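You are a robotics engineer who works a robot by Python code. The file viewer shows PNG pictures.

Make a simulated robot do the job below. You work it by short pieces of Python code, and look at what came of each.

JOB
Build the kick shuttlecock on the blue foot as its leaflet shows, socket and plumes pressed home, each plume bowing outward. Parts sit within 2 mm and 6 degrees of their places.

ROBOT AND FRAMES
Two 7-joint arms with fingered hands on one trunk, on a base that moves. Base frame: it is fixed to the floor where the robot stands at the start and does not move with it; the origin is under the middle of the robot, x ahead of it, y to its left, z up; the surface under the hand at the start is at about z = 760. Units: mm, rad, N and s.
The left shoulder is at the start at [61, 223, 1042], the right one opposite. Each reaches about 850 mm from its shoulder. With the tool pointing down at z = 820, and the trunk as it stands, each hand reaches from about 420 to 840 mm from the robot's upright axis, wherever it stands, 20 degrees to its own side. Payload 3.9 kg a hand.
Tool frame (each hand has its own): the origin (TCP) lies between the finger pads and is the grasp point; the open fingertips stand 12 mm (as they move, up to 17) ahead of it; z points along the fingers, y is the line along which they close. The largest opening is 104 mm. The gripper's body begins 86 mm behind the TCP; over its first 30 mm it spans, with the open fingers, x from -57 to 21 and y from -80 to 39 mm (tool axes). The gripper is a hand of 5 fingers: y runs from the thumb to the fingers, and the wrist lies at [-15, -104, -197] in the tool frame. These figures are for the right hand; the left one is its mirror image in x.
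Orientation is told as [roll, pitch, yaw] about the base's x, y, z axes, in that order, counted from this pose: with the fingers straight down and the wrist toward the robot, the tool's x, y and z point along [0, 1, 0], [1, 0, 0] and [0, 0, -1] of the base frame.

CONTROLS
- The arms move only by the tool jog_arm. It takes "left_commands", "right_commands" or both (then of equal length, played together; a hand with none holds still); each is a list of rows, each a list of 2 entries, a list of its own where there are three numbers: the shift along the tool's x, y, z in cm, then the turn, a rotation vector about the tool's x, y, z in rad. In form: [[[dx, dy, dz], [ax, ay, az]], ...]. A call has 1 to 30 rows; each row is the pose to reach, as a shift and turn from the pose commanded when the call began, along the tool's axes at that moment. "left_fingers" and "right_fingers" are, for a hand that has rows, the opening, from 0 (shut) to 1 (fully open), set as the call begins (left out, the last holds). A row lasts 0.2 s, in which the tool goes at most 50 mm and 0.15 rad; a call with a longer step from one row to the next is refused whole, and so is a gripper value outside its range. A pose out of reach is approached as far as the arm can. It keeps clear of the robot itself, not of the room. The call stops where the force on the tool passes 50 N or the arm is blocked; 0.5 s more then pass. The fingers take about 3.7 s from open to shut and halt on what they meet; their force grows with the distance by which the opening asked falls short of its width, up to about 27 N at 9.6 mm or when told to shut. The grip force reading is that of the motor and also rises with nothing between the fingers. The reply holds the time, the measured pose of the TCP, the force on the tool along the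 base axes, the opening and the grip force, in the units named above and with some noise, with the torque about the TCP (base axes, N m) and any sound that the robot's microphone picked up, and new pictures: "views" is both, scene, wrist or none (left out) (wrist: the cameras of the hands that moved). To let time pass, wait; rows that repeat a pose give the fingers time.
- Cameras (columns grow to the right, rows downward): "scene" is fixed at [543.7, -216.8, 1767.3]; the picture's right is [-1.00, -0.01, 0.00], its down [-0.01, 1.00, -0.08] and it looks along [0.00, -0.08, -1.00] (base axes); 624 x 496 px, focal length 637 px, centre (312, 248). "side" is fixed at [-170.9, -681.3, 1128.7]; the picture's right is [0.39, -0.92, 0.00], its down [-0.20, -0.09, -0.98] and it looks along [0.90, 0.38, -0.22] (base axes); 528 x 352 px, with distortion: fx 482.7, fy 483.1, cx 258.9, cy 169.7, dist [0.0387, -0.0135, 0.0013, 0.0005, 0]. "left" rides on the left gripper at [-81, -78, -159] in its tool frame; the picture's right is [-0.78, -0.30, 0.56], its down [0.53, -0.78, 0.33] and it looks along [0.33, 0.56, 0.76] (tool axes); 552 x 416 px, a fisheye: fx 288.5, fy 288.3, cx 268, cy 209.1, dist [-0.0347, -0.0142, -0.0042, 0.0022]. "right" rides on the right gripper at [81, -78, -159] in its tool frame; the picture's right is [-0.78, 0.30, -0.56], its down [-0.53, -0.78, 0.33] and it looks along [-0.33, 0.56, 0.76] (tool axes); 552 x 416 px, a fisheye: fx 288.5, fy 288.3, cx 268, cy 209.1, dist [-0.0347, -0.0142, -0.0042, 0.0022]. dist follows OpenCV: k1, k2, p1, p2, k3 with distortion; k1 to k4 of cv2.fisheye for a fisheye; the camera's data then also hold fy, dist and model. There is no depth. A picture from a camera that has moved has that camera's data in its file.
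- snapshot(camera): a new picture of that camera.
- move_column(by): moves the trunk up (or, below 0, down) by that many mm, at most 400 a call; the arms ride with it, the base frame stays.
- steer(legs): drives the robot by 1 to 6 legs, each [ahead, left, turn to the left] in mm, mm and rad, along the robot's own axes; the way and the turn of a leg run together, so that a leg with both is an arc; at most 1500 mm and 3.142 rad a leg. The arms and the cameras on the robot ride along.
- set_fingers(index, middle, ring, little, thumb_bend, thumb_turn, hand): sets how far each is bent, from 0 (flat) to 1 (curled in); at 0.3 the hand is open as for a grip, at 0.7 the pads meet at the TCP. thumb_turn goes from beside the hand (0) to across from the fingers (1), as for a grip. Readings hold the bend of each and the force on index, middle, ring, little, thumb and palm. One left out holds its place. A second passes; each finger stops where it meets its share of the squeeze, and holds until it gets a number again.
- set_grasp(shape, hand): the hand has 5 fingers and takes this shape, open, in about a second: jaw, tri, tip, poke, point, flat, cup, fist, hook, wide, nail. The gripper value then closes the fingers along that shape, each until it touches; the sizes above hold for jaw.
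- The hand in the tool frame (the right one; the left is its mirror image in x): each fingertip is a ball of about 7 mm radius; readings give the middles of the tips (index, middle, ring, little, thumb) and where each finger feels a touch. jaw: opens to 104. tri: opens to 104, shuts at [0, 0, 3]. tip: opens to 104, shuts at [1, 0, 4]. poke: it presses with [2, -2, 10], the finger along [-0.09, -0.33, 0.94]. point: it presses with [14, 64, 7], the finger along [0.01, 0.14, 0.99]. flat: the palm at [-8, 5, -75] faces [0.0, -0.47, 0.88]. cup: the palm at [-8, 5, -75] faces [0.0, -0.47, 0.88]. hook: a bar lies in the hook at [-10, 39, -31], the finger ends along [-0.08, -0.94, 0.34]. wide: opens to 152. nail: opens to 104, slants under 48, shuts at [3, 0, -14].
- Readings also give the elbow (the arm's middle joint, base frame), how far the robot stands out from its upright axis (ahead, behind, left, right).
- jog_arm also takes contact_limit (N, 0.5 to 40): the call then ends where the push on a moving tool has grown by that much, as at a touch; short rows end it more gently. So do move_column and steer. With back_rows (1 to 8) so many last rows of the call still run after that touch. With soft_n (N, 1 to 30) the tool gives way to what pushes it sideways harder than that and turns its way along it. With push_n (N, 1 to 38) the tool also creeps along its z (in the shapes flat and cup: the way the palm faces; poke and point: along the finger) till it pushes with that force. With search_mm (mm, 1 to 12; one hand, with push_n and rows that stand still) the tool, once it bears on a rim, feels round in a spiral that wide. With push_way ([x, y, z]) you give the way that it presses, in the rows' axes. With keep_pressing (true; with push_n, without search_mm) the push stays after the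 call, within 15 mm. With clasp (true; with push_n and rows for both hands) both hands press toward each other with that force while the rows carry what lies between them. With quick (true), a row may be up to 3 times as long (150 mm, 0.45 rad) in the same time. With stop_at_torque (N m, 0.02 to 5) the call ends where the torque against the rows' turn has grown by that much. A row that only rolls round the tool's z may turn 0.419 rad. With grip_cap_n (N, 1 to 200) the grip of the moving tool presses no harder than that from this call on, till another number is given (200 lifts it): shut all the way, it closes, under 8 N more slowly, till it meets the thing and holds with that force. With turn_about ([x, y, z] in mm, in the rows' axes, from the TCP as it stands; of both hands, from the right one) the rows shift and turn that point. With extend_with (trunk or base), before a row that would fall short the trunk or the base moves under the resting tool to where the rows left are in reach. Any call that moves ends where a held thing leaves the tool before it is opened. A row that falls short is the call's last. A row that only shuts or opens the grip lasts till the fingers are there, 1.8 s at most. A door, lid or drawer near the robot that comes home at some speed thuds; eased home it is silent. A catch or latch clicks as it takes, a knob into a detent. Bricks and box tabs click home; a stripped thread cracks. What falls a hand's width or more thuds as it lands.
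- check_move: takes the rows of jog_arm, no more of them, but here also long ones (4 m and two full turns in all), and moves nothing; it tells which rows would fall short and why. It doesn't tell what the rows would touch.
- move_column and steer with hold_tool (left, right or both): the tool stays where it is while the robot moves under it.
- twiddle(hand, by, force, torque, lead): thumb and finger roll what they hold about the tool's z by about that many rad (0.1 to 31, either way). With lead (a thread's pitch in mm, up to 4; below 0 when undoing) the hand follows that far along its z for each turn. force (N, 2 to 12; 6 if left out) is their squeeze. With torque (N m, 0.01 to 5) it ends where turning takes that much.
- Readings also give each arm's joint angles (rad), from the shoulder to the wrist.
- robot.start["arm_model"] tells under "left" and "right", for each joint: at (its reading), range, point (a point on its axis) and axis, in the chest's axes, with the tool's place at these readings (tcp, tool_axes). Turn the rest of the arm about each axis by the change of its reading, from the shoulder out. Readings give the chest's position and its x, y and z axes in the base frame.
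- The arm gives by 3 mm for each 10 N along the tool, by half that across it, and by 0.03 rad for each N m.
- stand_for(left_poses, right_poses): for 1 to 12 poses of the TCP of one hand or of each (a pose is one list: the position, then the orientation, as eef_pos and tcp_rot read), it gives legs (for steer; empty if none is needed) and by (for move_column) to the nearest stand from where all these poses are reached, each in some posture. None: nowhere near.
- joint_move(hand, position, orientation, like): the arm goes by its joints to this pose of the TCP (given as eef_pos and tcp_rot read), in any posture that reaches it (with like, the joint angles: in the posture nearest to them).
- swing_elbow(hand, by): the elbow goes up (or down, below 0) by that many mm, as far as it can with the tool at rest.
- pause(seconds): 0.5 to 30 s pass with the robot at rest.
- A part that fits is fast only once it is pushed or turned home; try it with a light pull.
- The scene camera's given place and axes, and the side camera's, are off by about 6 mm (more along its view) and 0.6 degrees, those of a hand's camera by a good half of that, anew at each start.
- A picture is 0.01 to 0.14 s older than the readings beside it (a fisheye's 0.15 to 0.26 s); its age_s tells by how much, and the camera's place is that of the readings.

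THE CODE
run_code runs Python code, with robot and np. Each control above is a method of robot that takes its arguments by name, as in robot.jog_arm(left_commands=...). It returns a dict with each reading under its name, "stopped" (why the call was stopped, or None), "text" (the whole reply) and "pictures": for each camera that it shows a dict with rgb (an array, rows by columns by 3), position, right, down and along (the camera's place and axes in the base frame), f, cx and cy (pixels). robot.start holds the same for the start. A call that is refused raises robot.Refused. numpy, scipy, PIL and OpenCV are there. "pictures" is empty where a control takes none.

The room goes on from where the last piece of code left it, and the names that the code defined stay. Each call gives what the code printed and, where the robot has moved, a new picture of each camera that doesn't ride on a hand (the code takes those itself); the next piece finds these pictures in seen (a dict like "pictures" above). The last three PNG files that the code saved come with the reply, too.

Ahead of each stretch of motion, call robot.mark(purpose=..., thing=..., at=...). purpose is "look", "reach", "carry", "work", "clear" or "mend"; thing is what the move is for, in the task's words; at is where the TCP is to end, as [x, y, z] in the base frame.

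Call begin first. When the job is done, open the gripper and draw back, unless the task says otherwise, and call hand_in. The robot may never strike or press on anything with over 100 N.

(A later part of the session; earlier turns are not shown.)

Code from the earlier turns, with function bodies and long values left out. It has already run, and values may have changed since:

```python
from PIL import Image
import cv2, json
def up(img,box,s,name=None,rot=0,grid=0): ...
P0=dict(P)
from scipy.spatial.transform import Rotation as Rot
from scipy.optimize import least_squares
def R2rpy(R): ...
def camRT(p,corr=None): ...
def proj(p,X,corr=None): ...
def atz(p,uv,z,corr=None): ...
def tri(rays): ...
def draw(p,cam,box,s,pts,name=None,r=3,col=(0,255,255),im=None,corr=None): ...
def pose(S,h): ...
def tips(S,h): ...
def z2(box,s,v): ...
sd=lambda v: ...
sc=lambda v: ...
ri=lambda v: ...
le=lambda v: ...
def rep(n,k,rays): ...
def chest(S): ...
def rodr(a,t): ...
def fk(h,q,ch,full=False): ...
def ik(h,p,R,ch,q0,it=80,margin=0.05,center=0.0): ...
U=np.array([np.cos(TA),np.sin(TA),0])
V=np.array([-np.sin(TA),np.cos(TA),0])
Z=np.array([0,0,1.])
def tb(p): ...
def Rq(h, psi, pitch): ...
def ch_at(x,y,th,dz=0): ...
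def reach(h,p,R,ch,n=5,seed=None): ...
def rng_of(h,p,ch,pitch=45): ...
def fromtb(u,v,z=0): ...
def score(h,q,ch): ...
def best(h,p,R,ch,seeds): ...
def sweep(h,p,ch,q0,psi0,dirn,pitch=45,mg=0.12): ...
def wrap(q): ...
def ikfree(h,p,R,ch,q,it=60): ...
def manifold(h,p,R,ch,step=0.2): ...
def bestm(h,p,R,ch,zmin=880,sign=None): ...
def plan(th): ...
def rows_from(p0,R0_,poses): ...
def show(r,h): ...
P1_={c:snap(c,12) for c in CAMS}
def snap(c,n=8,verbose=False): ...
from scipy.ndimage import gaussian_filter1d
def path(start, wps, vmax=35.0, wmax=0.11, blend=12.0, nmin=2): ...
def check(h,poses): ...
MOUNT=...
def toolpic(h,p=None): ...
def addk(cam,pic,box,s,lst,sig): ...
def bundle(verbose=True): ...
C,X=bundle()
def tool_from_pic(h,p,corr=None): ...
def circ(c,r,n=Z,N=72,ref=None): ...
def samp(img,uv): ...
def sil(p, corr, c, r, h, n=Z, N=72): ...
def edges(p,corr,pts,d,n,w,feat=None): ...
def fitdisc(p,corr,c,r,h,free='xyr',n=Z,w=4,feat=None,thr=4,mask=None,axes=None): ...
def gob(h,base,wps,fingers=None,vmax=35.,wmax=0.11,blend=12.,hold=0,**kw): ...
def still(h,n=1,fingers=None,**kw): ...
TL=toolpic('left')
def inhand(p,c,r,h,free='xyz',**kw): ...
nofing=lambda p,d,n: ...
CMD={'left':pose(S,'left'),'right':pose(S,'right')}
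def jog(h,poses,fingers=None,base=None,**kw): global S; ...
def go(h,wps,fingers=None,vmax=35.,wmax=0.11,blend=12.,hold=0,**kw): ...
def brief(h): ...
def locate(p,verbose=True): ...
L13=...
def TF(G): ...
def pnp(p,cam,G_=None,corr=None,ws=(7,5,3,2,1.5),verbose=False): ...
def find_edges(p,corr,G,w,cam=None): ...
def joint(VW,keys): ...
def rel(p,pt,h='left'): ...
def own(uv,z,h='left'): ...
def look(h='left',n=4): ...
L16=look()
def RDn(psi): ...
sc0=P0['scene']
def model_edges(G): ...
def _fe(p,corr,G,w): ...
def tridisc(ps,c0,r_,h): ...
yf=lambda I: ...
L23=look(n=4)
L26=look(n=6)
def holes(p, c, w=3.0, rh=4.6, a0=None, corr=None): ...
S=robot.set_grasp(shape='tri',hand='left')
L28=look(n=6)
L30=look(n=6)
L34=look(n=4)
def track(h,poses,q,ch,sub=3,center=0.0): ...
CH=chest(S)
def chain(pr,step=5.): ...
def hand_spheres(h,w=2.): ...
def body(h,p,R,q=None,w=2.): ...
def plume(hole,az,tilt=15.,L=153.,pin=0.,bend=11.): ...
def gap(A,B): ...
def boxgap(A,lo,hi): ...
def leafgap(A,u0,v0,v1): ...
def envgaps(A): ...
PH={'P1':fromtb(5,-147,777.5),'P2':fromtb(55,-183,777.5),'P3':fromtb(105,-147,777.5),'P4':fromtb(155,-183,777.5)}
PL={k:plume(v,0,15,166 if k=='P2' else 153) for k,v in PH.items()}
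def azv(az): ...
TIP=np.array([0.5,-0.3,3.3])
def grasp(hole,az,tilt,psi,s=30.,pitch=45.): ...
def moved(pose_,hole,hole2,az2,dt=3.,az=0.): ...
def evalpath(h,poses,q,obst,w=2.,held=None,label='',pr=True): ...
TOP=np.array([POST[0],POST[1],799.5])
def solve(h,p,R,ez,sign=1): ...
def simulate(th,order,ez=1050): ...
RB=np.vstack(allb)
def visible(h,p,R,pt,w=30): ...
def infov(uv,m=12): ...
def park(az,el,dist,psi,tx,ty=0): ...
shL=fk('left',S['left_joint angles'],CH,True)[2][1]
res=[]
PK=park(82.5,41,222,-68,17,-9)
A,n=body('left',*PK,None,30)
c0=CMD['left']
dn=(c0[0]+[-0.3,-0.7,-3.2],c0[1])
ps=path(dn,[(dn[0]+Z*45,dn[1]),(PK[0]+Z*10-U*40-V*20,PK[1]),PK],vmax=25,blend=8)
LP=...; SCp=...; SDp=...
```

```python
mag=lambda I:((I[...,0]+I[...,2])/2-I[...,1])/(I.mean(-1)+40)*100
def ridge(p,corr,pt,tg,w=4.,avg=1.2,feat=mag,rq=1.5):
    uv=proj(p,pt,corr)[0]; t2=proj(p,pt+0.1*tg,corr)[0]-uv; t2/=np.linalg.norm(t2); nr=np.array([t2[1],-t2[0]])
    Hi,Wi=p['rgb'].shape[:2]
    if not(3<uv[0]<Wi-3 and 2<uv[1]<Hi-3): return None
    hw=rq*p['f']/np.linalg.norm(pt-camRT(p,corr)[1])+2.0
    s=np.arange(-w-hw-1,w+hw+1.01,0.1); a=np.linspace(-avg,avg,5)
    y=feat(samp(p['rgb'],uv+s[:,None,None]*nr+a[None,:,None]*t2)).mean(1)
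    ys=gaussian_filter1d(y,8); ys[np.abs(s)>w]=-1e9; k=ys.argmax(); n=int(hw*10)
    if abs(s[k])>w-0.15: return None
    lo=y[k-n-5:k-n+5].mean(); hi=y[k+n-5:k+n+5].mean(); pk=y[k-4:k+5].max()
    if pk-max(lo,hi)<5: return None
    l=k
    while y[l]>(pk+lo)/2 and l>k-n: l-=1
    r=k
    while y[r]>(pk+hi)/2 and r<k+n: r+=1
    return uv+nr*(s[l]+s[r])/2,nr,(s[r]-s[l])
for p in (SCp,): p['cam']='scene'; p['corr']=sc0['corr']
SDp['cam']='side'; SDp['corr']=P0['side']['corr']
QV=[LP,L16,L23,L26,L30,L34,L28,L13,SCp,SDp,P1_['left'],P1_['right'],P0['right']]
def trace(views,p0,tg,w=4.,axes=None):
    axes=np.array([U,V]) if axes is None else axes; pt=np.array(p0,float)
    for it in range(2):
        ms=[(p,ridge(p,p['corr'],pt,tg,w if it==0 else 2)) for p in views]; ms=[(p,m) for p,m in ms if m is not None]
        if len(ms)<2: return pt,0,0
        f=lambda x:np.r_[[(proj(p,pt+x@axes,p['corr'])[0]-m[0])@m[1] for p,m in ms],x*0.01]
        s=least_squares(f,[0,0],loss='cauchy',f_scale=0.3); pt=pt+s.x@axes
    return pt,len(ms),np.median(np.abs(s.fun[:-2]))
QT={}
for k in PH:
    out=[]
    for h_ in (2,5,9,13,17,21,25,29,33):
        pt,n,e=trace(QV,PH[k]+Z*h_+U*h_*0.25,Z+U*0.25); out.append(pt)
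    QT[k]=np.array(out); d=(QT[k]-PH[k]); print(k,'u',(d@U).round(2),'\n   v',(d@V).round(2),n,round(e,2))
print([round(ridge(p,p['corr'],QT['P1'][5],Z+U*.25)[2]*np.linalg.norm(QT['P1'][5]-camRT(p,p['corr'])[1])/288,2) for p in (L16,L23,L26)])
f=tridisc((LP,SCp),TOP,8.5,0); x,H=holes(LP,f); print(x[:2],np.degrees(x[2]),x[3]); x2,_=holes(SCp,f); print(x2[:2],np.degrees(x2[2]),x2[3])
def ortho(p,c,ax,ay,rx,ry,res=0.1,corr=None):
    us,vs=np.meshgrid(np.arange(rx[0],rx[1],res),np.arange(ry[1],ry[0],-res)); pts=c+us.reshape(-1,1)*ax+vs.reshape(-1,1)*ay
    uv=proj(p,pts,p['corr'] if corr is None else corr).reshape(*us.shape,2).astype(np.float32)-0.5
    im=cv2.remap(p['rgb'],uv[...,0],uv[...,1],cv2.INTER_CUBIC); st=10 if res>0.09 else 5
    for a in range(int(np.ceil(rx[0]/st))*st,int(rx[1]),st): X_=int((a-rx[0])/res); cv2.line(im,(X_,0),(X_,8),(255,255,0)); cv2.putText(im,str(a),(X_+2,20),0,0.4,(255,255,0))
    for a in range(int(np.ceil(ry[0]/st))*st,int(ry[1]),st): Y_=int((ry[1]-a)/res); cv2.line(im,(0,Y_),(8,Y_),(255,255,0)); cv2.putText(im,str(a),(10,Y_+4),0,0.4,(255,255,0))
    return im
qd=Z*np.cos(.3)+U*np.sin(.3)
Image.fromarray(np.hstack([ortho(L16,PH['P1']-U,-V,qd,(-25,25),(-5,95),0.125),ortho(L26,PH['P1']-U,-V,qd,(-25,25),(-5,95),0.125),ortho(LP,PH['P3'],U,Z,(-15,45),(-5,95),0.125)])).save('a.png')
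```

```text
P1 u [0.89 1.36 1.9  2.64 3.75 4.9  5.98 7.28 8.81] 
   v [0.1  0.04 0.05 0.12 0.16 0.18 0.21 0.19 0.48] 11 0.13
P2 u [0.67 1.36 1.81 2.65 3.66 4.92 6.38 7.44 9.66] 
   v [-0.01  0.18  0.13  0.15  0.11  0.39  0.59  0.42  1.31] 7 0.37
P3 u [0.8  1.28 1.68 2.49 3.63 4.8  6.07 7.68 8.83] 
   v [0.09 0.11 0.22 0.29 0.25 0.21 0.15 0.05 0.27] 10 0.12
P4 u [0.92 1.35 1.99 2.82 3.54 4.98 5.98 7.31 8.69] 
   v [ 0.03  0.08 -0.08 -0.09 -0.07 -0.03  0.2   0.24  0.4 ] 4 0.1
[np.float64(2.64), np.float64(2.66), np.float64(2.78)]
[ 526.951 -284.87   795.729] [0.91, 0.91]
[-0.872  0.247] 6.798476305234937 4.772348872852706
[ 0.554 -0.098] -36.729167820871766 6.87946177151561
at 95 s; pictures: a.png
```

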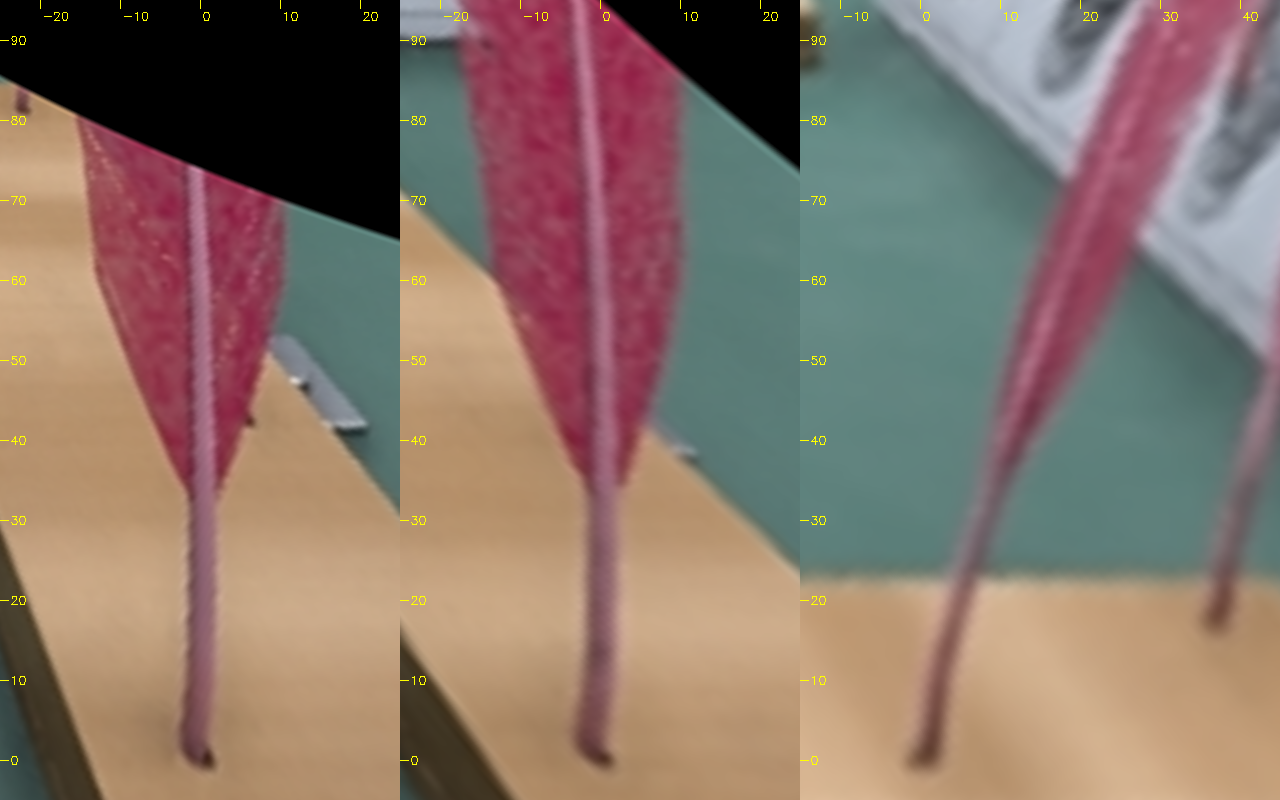

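```python
f=fitdisc(LP,LP['corr'],TOP,8.5,0,'xy',w=2,feat=lambda I:I.mean(-1)); x,H=holes(LP,f['c']); print(f,x[:2],np.degrees(x[2]),x[3])
x2,_=holes(SCp,TOP); print(TOP[:2]+x2[:2],np.degrees(x2[2]),x2[3])
c1=f['c']+[x[0],x[1],0]; c2=TOP+[x2[0],x2[1],0]; rs=[]
for p,c in ((LP,c1),(SCp,c2)):
    t=camRT(p,p['corr'])[1]; rs.append((t,(c-t)/np.linalg.norm(c-t)))
print(tri(rs))
Image.fromarray(np.hstack([ortho(SDp,TOP,azv(47.5-90),Z,(-30,30),(-45,15)),ortho(SCp,TOP,U,V,(-30,30),(-30,30))])).save('a.png')
HS=np.array([-12,0,2,5,9,13,17,21,25,29,33,50,70,90,115,142,156.]); US=np.array([-0.4,0.65,0.87,1.3,1.85,2.65,3.65,4.85,6.05,7.4,8.8,14.8,22.5,31,42,54,60])
SL=np.radians(4.8)
def plume_local(L=142):
    h=np.arange(-12,L,2.); c=np.c_[np.interp(h,HS,US),0*h,h]; pts=[np.c_[c,np.full(len(c),1.4)]]
    hw=np.interp(h,[29,58,90,L-25,L-8,L],[0,12.3,15.5,13,8,2]); k_=h>32
    for k in (-1,-.5,.5,1): pts.append(np.c_[c[k_]+np.outer(hw[k_]*k,[0,1,0]),np.full(k_.sum(),0.3)])
    return np.vstack(pts)
def frame(az): return np.array([azv(az),np.cross(Z,azv(az)),Z]).T
def place(A,fr): return np.c_[fr[0]+A[:,:3]@fr[1].T,A[:,3]]
def inframe(hole,az,lift=0.,lean=0.,depth=14.):
    R=frame(az)@Rot.from_rotvec([0,-SL+np.radians(lean),0]).as_matrix()
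    return hole+Z*(lift-depth)-R@[US[0],0,HS[0]],R
SF={k:(PH[k],frame(0)) for k in PH}; PLOC={k:plume_local(156 if k=='P2' else 143) for k in PH}; PL={k:place(PLOC[k],SF[k]) for k in PH}
def grasp(k,psi,h=24.,pitch=45.,fwd=0.):
    pt=PH[k]+Z*h+U*np.interp(h,HS,US)+V*0.15; qd=Z+U*(np.interp(h+4,HS,US)-np.interp(h-4,HS,US))/8; qd/=np.linalg.norm(qd)
    z=azv(psi)*np.cos(np.radians(pitch))-Z*np.sin(np.radians(pitch)); y=np.cross(z,qd); y/=np.linalg.norm(y); R=np.array([np.cross(y,z),y,z]).T
    n=z-qd*(z@qd); n/=np.linalg.norm(n)
    return pt-R@TIP-n*fwd,R
def carry(g,f0,f1):
    M=f1[1]@f0[1].T; return f1[0]+M@(g[0]-f0[0]),M@g[1]
TH=6.5
LB=body('left',*pose(S,'left'),S['left_joint angles'],34)[0]
def plan1(ez):
    g=grasp('P4',100); pre=(g[0]-g[1][:,2]*30,g[1]); hi=(pre[0]+Z*150-V*70,g[1])
    q=solve('right',*hi,ez); q0=np.array(S['right_joint angles']); print(q,tb(hi[0]))
    print([tb(fk('right',q0+(q-q0)*a,CH)[0]).round().tolist() for a in (0,.25,.5,.75,1)])
    ob={k:PL[k] for k in ('P1','P2','P3')}; ob['left']=LB
    p1=path(hi,[pre,g]); q1=evalpath('right',p1,q,{**ob,'P4':PL['P4']},w=20,label='reach')
    held=np.c_[(PL['P4'][:,:3]-g[0])@g[1],PL['P4'][:,3]]; h2=TOP+azv(90+TH)*4.6
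    wp=[(g[0]+Z*165,g[1]),carry(g,SF['P4'],inframe(fromtb(95,-95,940),48)),carry(g,SF['P4'],inframe(h2+U*15,85+TH,100)),carry(g,SF['P4'],inframe(h2,90+TH,0))]
    p2=path(g,wp,blend=20); q2=evalpath('right',p2,q1,ob,held=held,label='carry'); print(q2)
    return hi,q,g,pre
for ez in (1100,1150): hi,qh,g4,pre4=plan1(ez)
```

```text
{'c': array([ 528.059, -280.415,  799.5  ]), 'r': 8.5, 'h': 0, 'n': array([0., 0., 1.]), 'med': np.float64(0.09), 'N': 72} [-0.05  -0.179] 7.031758087043258 4.650655119797561
[ 528.265 -279.727] 6.064965632974126 4.5082371057061295
[ 528.343 -279.715  800.288]
[ 2.362  1.243 -2.088  1.423  2.025 -0.982  0.862] [ 164.971 -276.432  974.637]
[[-18.0, -427.0, 1079.0], [23.0, -419.0, 1019.0], [73.0, -366.0, 978.0], [121.0, -305.0, 963.0], [165.0, -276.0, 975.0]]
reach 8 ik True margin 0.52 j 3 elbow [-153. -492. 1048.] {'table': (29.0, 'index', 7), 'stand': (12.4, 'index', 7), 'leaf2': (42.4, 'mid', 7), 'P2': (39.5, 'thumb', 7), 'P3': (31.3, 'thumb', 7), 'P4': (8.3, 'thumb', 7)}
carry 25 ik True margin 0.4 j 6 elbow [ -65. -286.  976.] {'table': (42.1, 'little', 0), 'stand': (25.4, 'index', 0), 'P1': (11.3, 'forearm', 24), 'P2': (20.5, 'forearm', 24), 'P3': (16.9, 'thumb', 2)}
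[ 1.516  0.43  -1.314  1.03   2.101 -1.568 -0.334]
[ 2.596  1.173 -2.44   1.423  2.196 -0.882  0.788] [ 164.971 -276.432  974.637]
[[-18.0, -427.0, 1079.0], [24.0, -407.0, 1009.0], [74.0, -337.0, 966.0], [119.0, -275.0, 954.0], [165.0, -276.0, 975.0]]
reach 8 ik True margin 0.22 j 3 elbow [-150. -488. 1061.] {'table': (29.0, 'index', 7), 'stand': (12.4, 'index', 7), 'leaf2': (42.4, 'mid', 7), 'P2': (39.5, 'thumb', 7), 'P3': (31.3, 'thumb', 7), 'P4': (8.3, 'thumb', 7)}
carry 25 ik True margin 0.41 j 6 elbow [ -65. -287.  978.] {'table': (42.1, 'little', 0), 'stand': (25.4, 'index', 0), 'P1': (12.5, 'forearm', 24), 'P2': (21.0, 'forearm', 24), 'P3': (16.9, 'thumb', 2)}
[ 1.526  0.433 -1.335  1.03   2.118 -1.56  -0.339]
at 95 s; pictures: a.png
```

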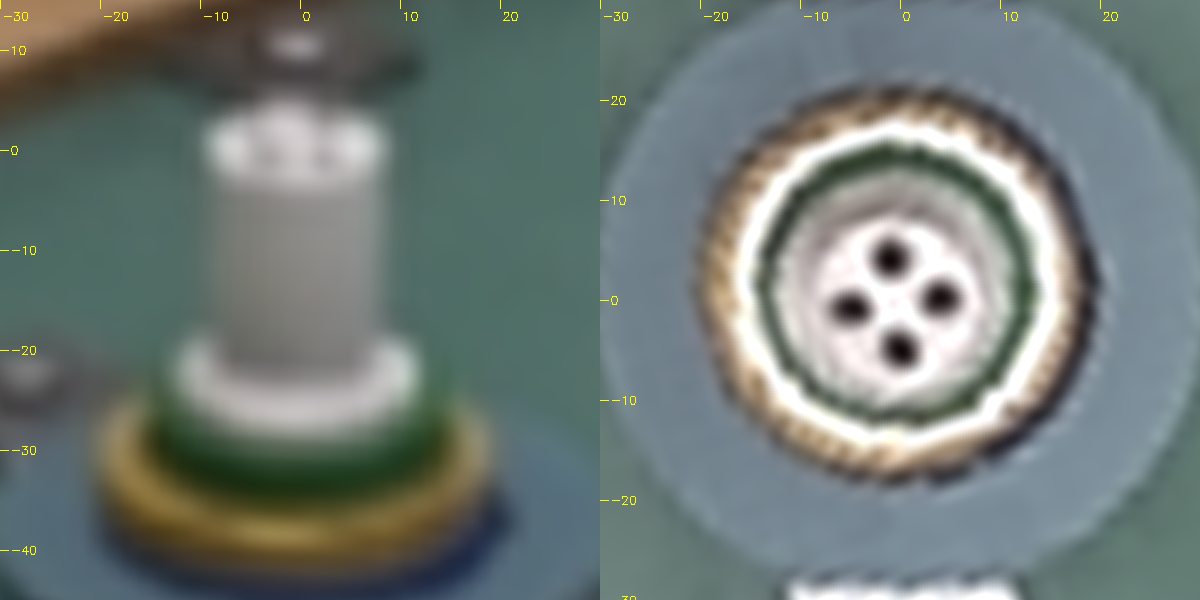

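```python
TOP=np.array([528.3,-279.72,800.2])
hi,qh,g4,pre4=plan1(1100)
robot.mark(purpose='reach',thing='first plume',at=g4[0].round().tolist())
S=robot.set_grasp(shape='tip',hand='right'); print(S['right_fingertips'])
S=robot.joint_move(hand='right',position=hi[0].tolist(),orientation=R2rpy(hi[1]).tolist(),like=qh.tolist()); CMD['right']=hi
brief('right'); print(tb(S['right_elbow']),S['chest position'],S['left_eef_pos'])
RA=snap('right',16); RA['cam']='right'
up(RA['rgb'],(0,0,552,416),2,'a.png',grid=50)
p1=path(hi,[pre4,g4]); check('right',p1)
```

```text
[ 2.362  1.243 -2.088  1.423  2.025 -0.982  0.862] [ 164.971 -276.432  974.637]
[[-18.0, -427.0, 1079.0], [23.0, -419.0, 1019.0], [73.0, -366.0, 978.0], [121.0, -305.0, 963.0], [165.0, -276.0, 975.0]]
reach 8 ik True margin 0.52 j 3 elbow [-153. -492. 1048.] {'table': (29.0, 'index', 7), 'stand': (12.4, 'index', 7), 'leaf2': (42.4, 'mid', 7), 'P2': (39.5, 'thumb', 7), 'P3': (31.3, 'thumb', 7), 'P4': (8.3, 'thumb', 7)}
carry 25 ik True margin 0.4 j 6 elbow [ -65. -287.  976.] {'table': (42.1, 'little', 0), 'stand': (25.4, 'index', 0), 'P1': (11.9, 'forearm', 24), 'P2': (20.8, 'forearm', 24), 'P3': (16.9, 'thumb', 2)}
[ 1.517  0.433 -1.314  1.034  2.102 -1.568 -0.331]
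[[1.7, 58.3, 1.8], [-8.8, -2.7, -45.0], [-24.9, -7.3, -51.7], [-37.5, -9.6, -56.1], [0.2, -59.3, 2.4]]
t 99.9 stop: None | pos [603.5, -593.5, 975.3] rot [0.741, 0.3, -0.442] err [-0.1 -0.2  0.7] [ 3. -3.  2.] F [0.5, 0.4, 0.9] w 103.9 g 0.1 ff [0.0, 0.1, 0.0, 0.1, 0.0, 0.1] elbow [186.3, -720.0, 1095.0]
   q [2.267, 1.265, -1.95, 1.442, 1.967, -1.012, 0.89] tips [[1.0, 57.7, 1.8], [-9.0, -4.9, -47.1], [-0.8, -59.8, 2.0]] {}
[-195.341 -522.15  1095.   ] [46.1, -193.9, 1049.7] [714.8, -236.3, 830.3]
every row is in reach
at 100 s; pictures: scene, side, a.png
```

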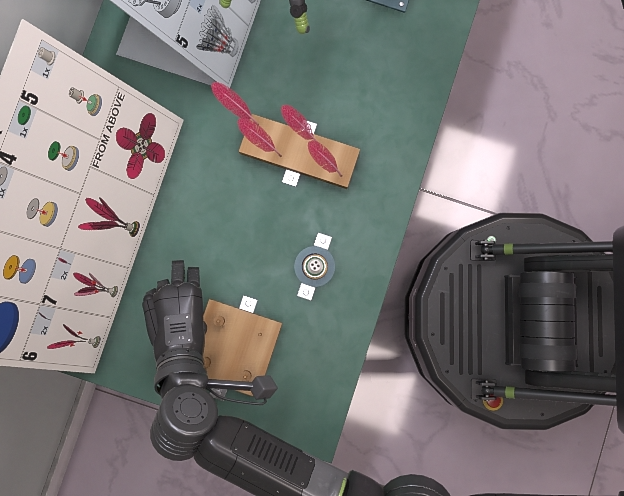

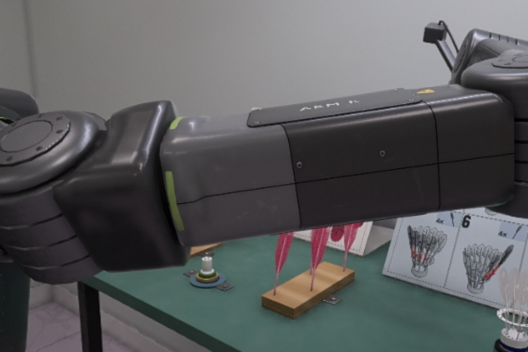

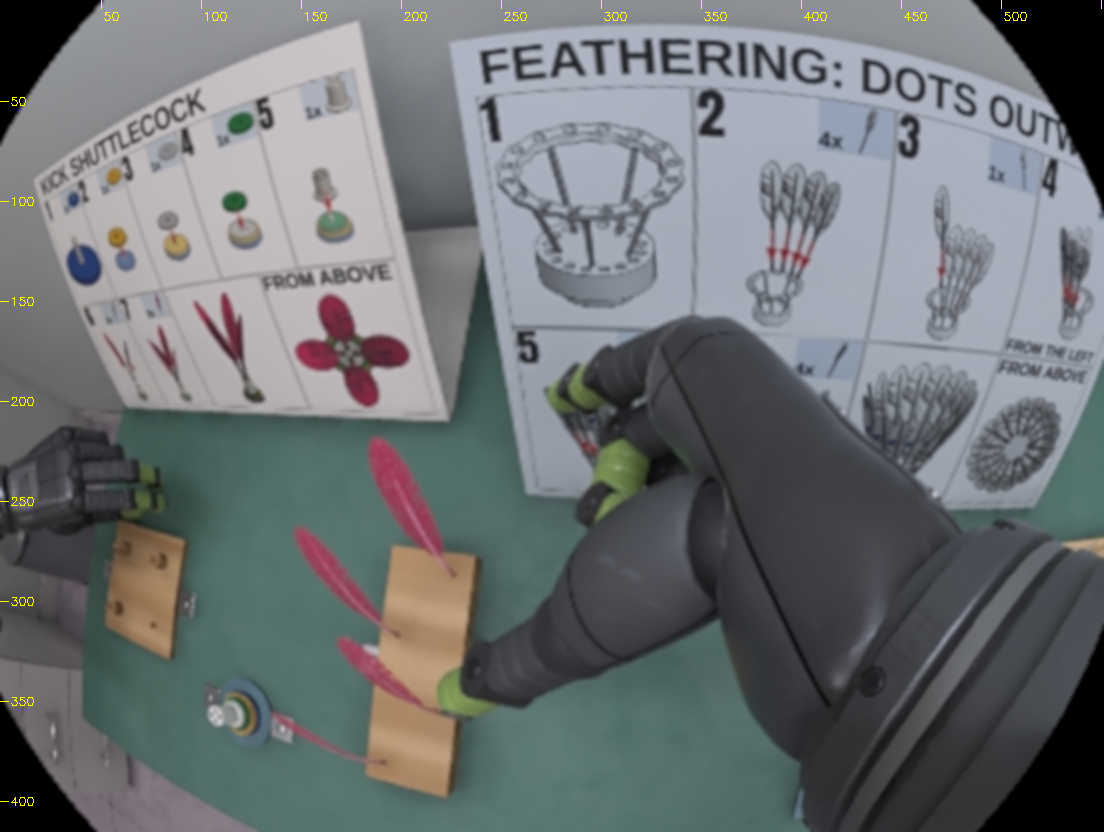

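```python
near4=(g4[0]-g4[1][:,2]*14,g4[1])
go('right',[(g4[0]-g4[1][:,2]*60,g4[1]),near4],fingers=0.17,vmax=15,blend=15,hold=2); brief('right'); print(tb(S['right_elbow']))
def relook(n=8):
    global LPc
    p=snap('left',n); p['cam']='left'
    R,t=camRT(LPc,LPc['corr']); R0_,t0_=camRT(p); c0=np.r_[R0_.T@(t-t0_),Rot.from_matrix(R0_.T@R).as_rotvec()]
    pnp(p,'left',corr=c0,ws=(3,2,1.5),verbose=True); LPc=p; return p
LPc=LP
R1=look('right',24); LQ=relook()
print(rel(R1,QT['P4'][6],'right'))
b=tool_from_pic('right',R1); tp=b[0]+np.array(S['right_fingertips'])[[0,4]]@b[1].T
im=draw(R1,'right',(150,150,400,380),4,tp,r=7*288/195*4,corr=R1['corr']); draw(R1,'right',(150,150,400,380),4,QT['P4'],'a.png',r=1.5,corr=R1['corr'],im=im)
draw(LQ,'left',(250,0,400,120),8,tp,'b.png',r=7*288/400*8,corr=LQ['corr']);
```

```text
t 103.3 stop: None | pos [625.8, -515.9, 813.5] rot [0.741, 0.3, -0.442] err [-0.2 -0.6  0.2] [ 3. -3.  2.] F [0.5, 0.2, 0.6] w 15.8 g 0.1 ff [0.0, 0.0, 0.0, 0.0, 0.0, 0.0] elbow [230.5, -705.6, 1064.3]
   q [1.984, 1.145, -2.093, 1.566, 1.819, -0.531, 1.075] tips [[0.0, 15.4, 3.8], [-9.0, -4.9, -47.1], [-0.4, -16.9, 2.7]] {'left_mean force': [0.22, -0.41, 0.13], 'right_mean force': [0.29, -0.32, -0.37]}
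[-157.473 -495.187 1064.3  ]
pnp 211 med 0.1 [-0.617 -0.423  1.302] [-4.76   0.194 -0.304]
tool by picture [ 626.601 -514.62   811.528] [ 0.742  0.303 -0.44 ]
pnp 236 med 0.13 [-1.113  0.788  1.237] [-0.334  5.695 -0.059]
[ 1.659 -1.05  14.8  ]
at 103 s; pictures: scene, side, a.png, b.png
```

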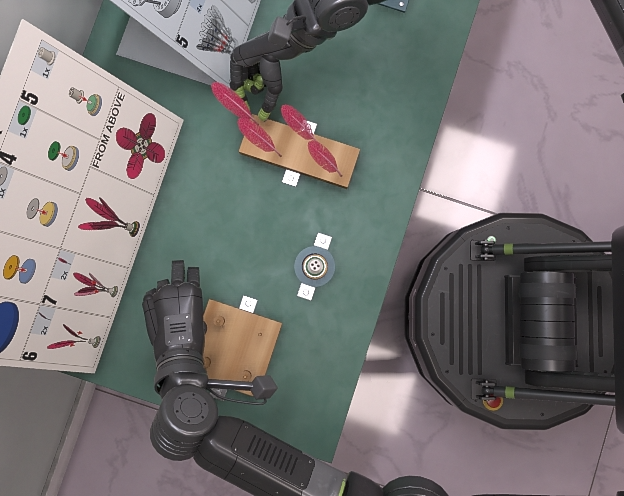

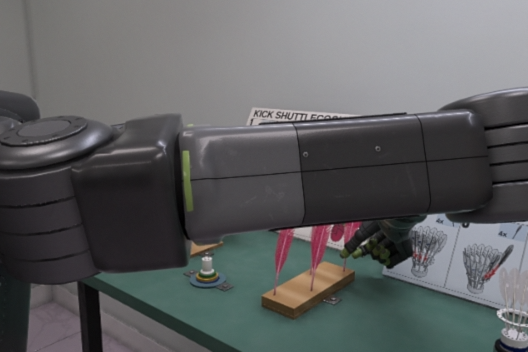

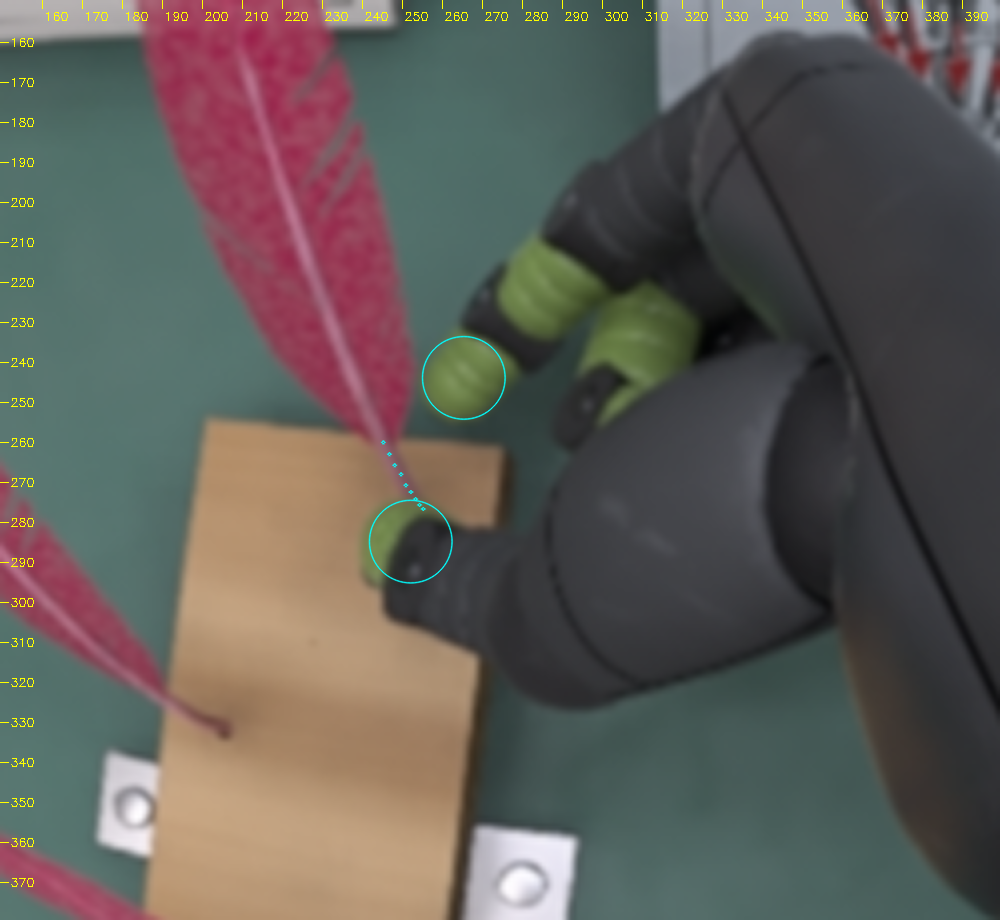

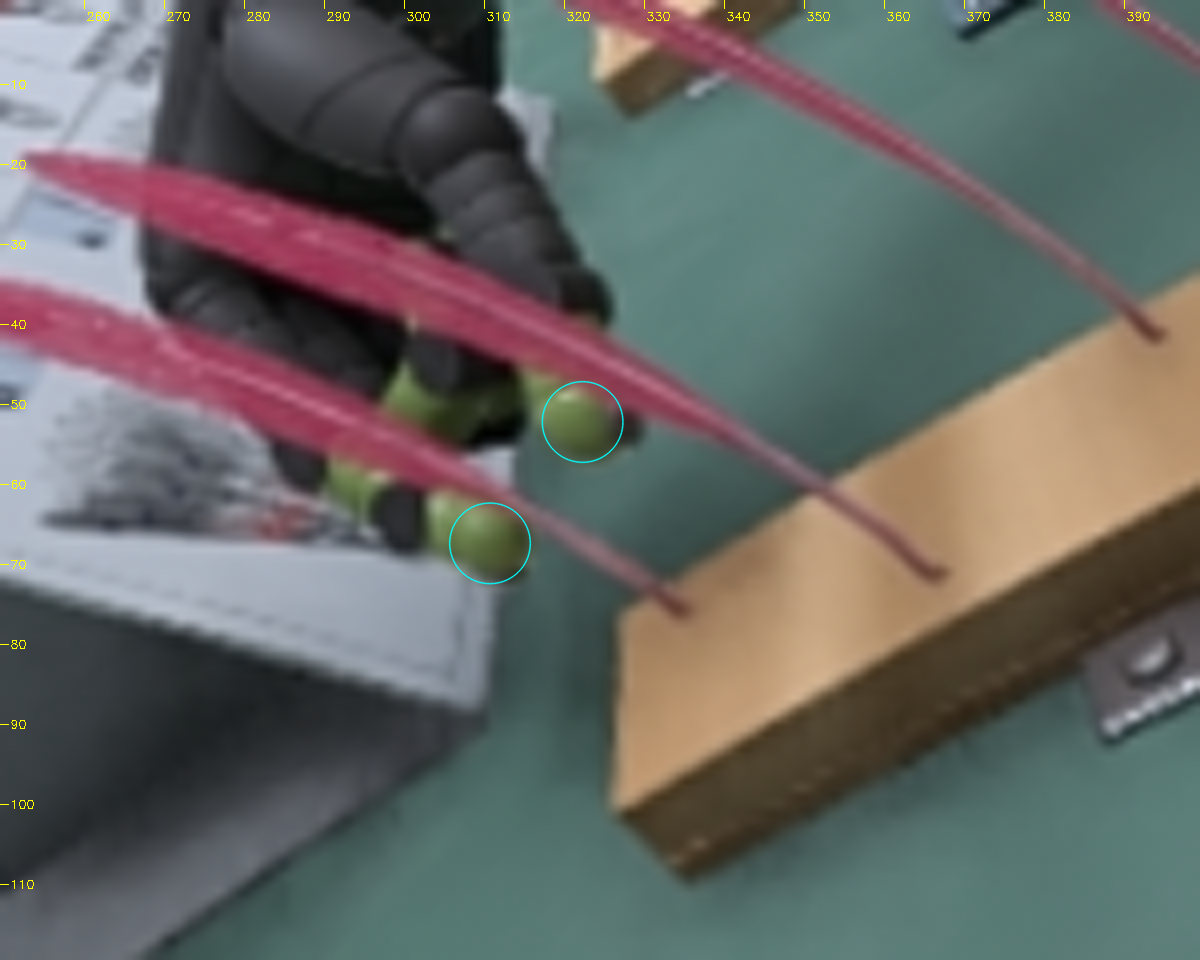

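```python
def fixed(c,n=4):
    p=snap(c,n); p['cam']=c; p['corr']=P0[c]['corr']; return p
def around(p,c,half,pts=None,r_mm=None,size=600,dots=None,name=None):
    # upright view centred on the 3D point c, half-size in mm
    t=camRT(p,p['corr'])[1]; d=(c-t)/np.linalg.norm(c-t); upv=Z if abs(d[2])<0.93 else V
    ax=np.cross(d,upv); ax/=np.linalg.norm(ax); ay=np.cross(ax,d); res=2*half/size
    im=ortho(p,c,ax,ay,(-half,half),(-half,half),res)[:size,:size].copy()
    def px(q):
        e=q-t; e=e*((c-t)@d)/(e@d)+t-c; return (int((e@ax+half)/res*16),int((half-e@ay)/res*16))
    for q in ([] if pts is None else pts): cv2.circle(im,px(q),int(r_mm/res*16),(0,255,255),1,cv2.LINE_AA,4)
    for q in ([] if dots is None else dots): cv2.circle(im,px(q),24,(255,255,0),1,cv2.LINE_AA,4)
    return im
def sheet(ims,name='a.png',cols=2):
    while len(ims)%cols: ims=ims+[np.zeros_like(ims[0])]
    Image.fromarray(np.vstack([np.hstack(ims[i:i+cols]) for i in range(0,len(ims),cols)])).save(name)
SC=fixed('scene'); SD=fixed('side')
sheet([around(p,tp.mean(0),36,tp,7,dots=QT['P4']) for p in (SC,SD,LQ,R1)])
```

```text
at 103 s; pictures: a.png
```

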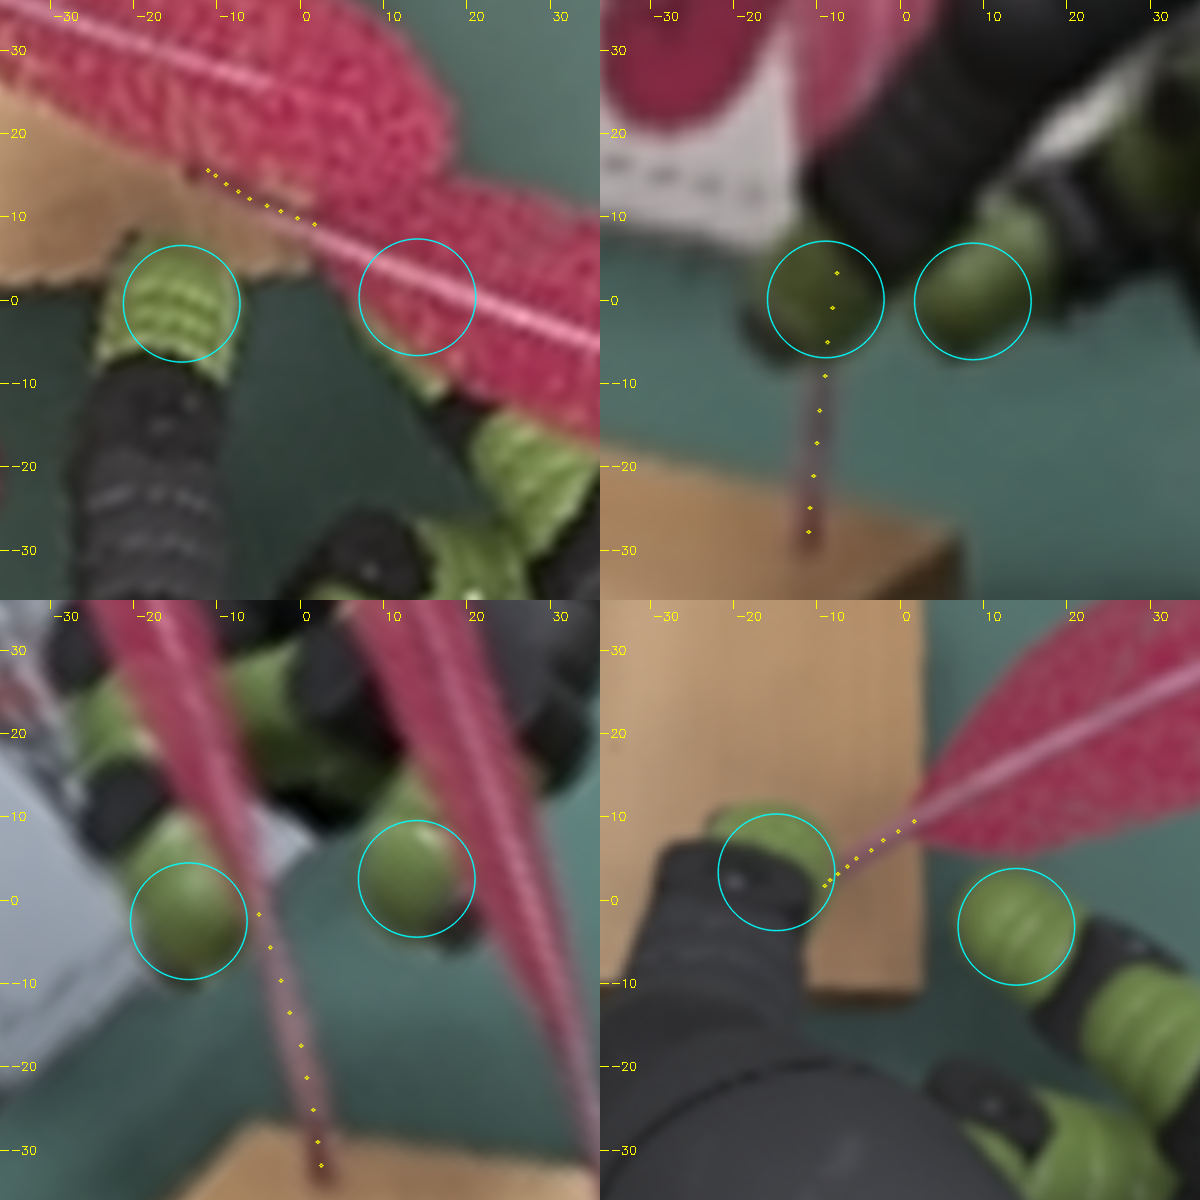

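```python
TIP=np.array([0.4,-0.5,3.5]); g4=grasp('P4',100)
def shift_to(h,b,tgt,**kw):
    c0=CMD[h]; return go(h,[(c0[0]+tgt[0]-b[0],c0[1])],**kw)
shift_to('right',tool_from_pic('right',R1),g4,vmax=6,hold=2); brief('right')
def pinch_err(p,k,h=24.):
    b=tool_from_pic('right',p); pt=PH[k]+Z*h+U*np.interp(h,HS,US)+V*0.15; qd=Z+U*0.31; qd/=np.linalg.norm(qd); y=b[1][:,1]; n=np.cross(qd,y); e=pt-(b[0]+b[1]@TIP)
    print('quill from pinch: along %.2f, y %.2f, ahead %.2f'%(e@qd,e@y,e@n)); return e
R2=look('right',24); pinch_err(R2,'P4')
```

```text
t 104.8 stop: None | pos [625.6, -506.1, 805.2] rot [0.741, 0.3, -0.442] err [-1.3  0.2 -0.2] [ 3. -3.  2.] F [0.0, 0.3, -0.3] w 15.8 g 0.1 ff [0.0, 0.0, 0.0, 0.0, 0.0, 0.0] elbow [236.7, -703.9, 1065.8]
   q [1.972, 1.129, -2.105, 1.578, 1.784, -0.504, 1.121] tips [[0.0, 15.4, 3.8], [-9.0, -4.9, -47.1], [-0.4, -16.9, 2.7]] {'left_mean force': [0.58, 0.1, 0.36], 'right_mean force': [-0.13, 0.0, 0.14]}
pnp 215 med 0.09 [-1.639 -1.055  0.95 ] [-3.913 -2.202  1.608]
tool by picture [ 626.681 -505.153  803.163] [ 0.742  0.303 -0.44 ]
quill from pinch: along 0.66, y 0.81, ahead -0.14
at 105 s; pictures: scene, side
```

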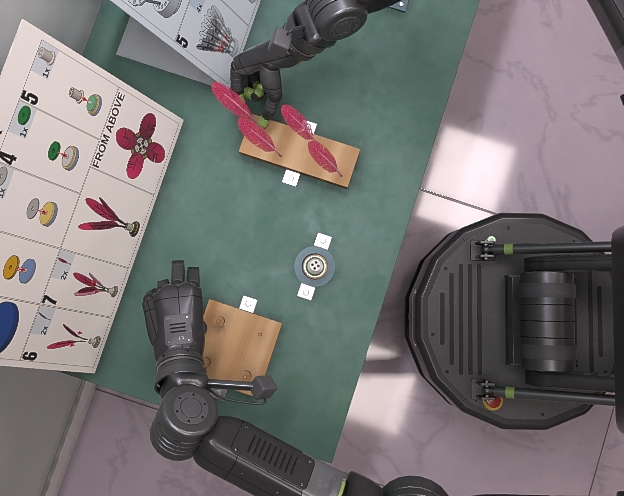

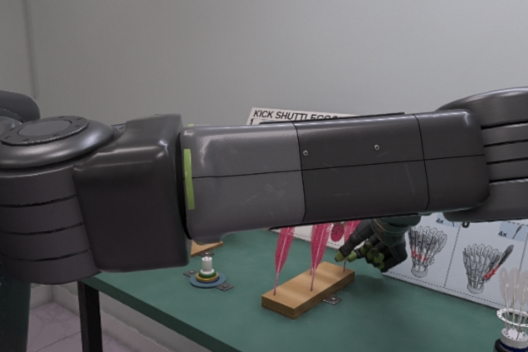

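```python
still('right',1,fingers=0.0,grip_cap_n=6); brief('right')
R3=look('right',24); pinch_err(R3,'P4'); LQ=relook(); SC=fixed('scene'); SD=fixed('side')
b=tool_from_pic('right',R3); tp=b[0]+np.array(S['right_fingertips'])[[0,4]]@b[1].T
sheet([around(p,tp.mean(0),36,tp,7,dots=PL['P4'][6:40:2,:3]) for p in (SC,SD,LQ,R3)])
```

```text
t 106.0 stop: None | pos [626.3, -505.9, 804.7] rot [0.741, 0.3, -0.442] err [-0.6  0.4 -0.7] [ 3. -3.  2.] F [0.3, -1.4, 0.1] w 0.0 g 6.5 ff [7.2, 0.1, 0.1, 0.0, 6.0, 0.1] elbow [237.6, -703.5, 1063.3]
   q [1.972, 1.129, -2.105, 1.576, 1.784, -0.504, 1.119] tips [[1.7, 1.2, 3.7], [-8.8, -4.4, -48.7], [-1.3, -8.9, 2.8]] {'left_mean force': [-0.15, -0.16, 0.27], 'right_mean force': [-0.14, -0.14, 0.05], 'right_touch': [[2.5, -2.0, 5.0], None, None, None, [1.4, -5.6, 5.1]]}
pnp 207 med 0.08 [-2.448 -0.65   1.689] [-3.38  -1.801  0.552]
tool by picture [ 626.797 -505.451  803.702] [ 0.741  0.303 -0.44 ]
quill from pinch: along 0.08, y 0.75, ahead 0.10
pnp 234 med 0.13 [-1.152  0.628  0.95 ] [-0.191  5.277  0.163]
at 106 s; pictures: scene, side, a.png
```

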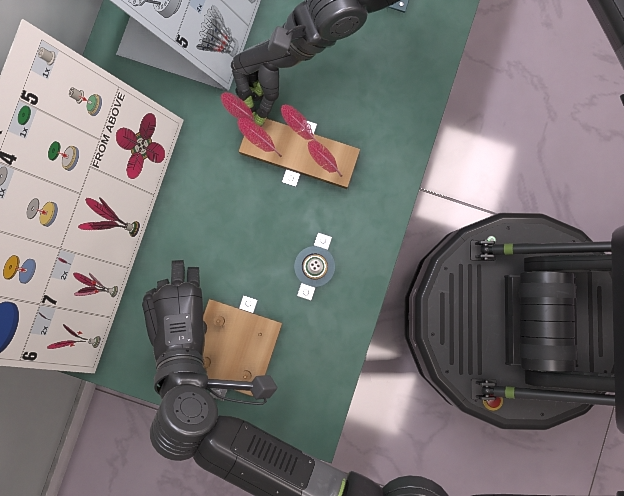

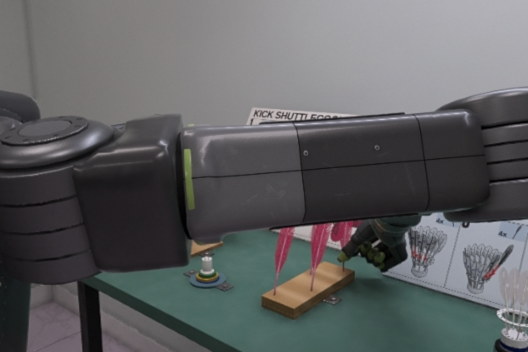

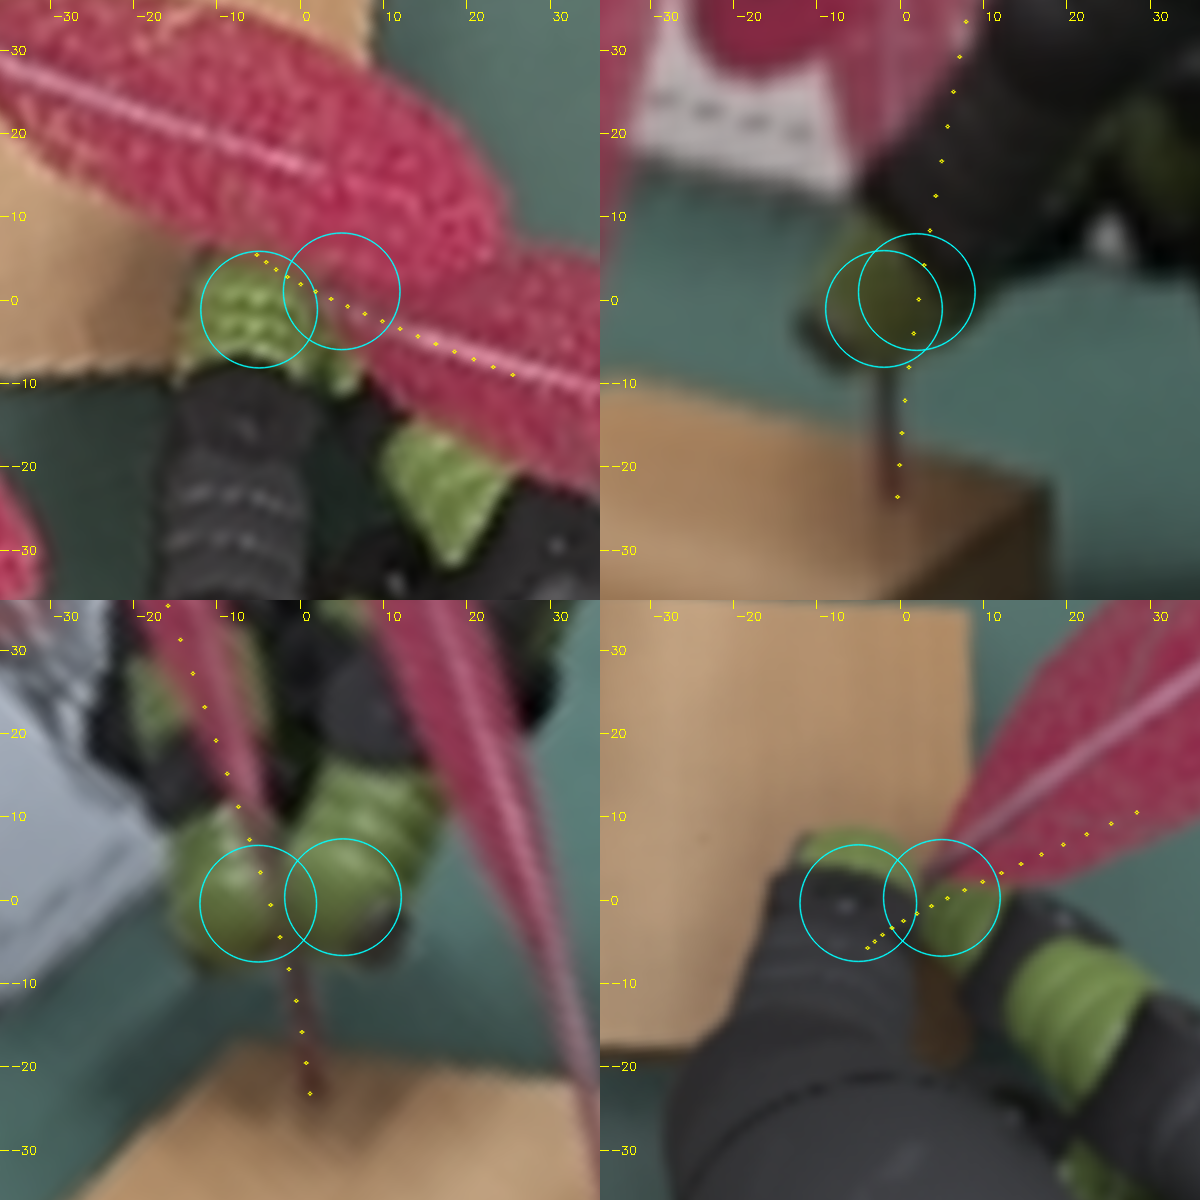

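```python
S=robot.pause(seconds=0.5); brief('right')
R3=look('right',24); pinch_err(R3,'P4'); LQ=relook(); SC=fixed('scene'); SD=fixed('side')
b=tool_from_pic('right',R3); tp=b[0]+np.array(S['right_fingertips'])[[0,4]]@b[1].T
sheet([around(p,tp.mean(0),36,tp,7,dots=PL['P4'][6:40:2,:3]) for p in (SC,SD,LQ,R3)])
sheet([around(p,tp.mean(0)+Z*50+U*20,90,dots=PL['P4'][6:77:3,:3]) for p in (SC,SD,LQ,R3)],'b.png')
```

```text
t 106.5 stop: None | pos [626.4, -505.8, 804.8] rot [0.741, 0.3, -0.442] err [-0.5  0.5 -0.6] [ 3. -3.  2.] F [0.9, -2.0, -0.8] w 0.0 g 5.7 ff [7.6, 0.0, 0.0, 0.0, 6.4, 0.0] elbow [237.6, -703.5, 1063.3]
   q [1.974, 1.129, -2.105, 1.578, 1.784, -0.504, 1.121] tips [[0.9, 1.8, 3.5], [-8.5, -4.4, -53.9], [-1.1, -10.0, 3.2]] {'left_mean force': [0.2, -0.09, 0.43], 'right_mean force': [0.18, -1.21, 0.07], 'right_touch': [[2.0, -2.6, 5.1], None, None, None, [2.1, -5.4, 5.4]]}
pnp 204 med 0.1 [-1.88  -0.725  2.045] [-4.091 -1.178  1.144]
tool by picture [ 626.86  -505.913  803.254] [ 0.741  0.303 -0.441]
quill from pinch: along 0.45, y 0.37, ahead 0.48
pnp 233 med 0.12 [-1.118  0.688  1.162] [-0.365  5.577 -0.025]
at 106 s; pictures: scene, side, a.png, b.png
```

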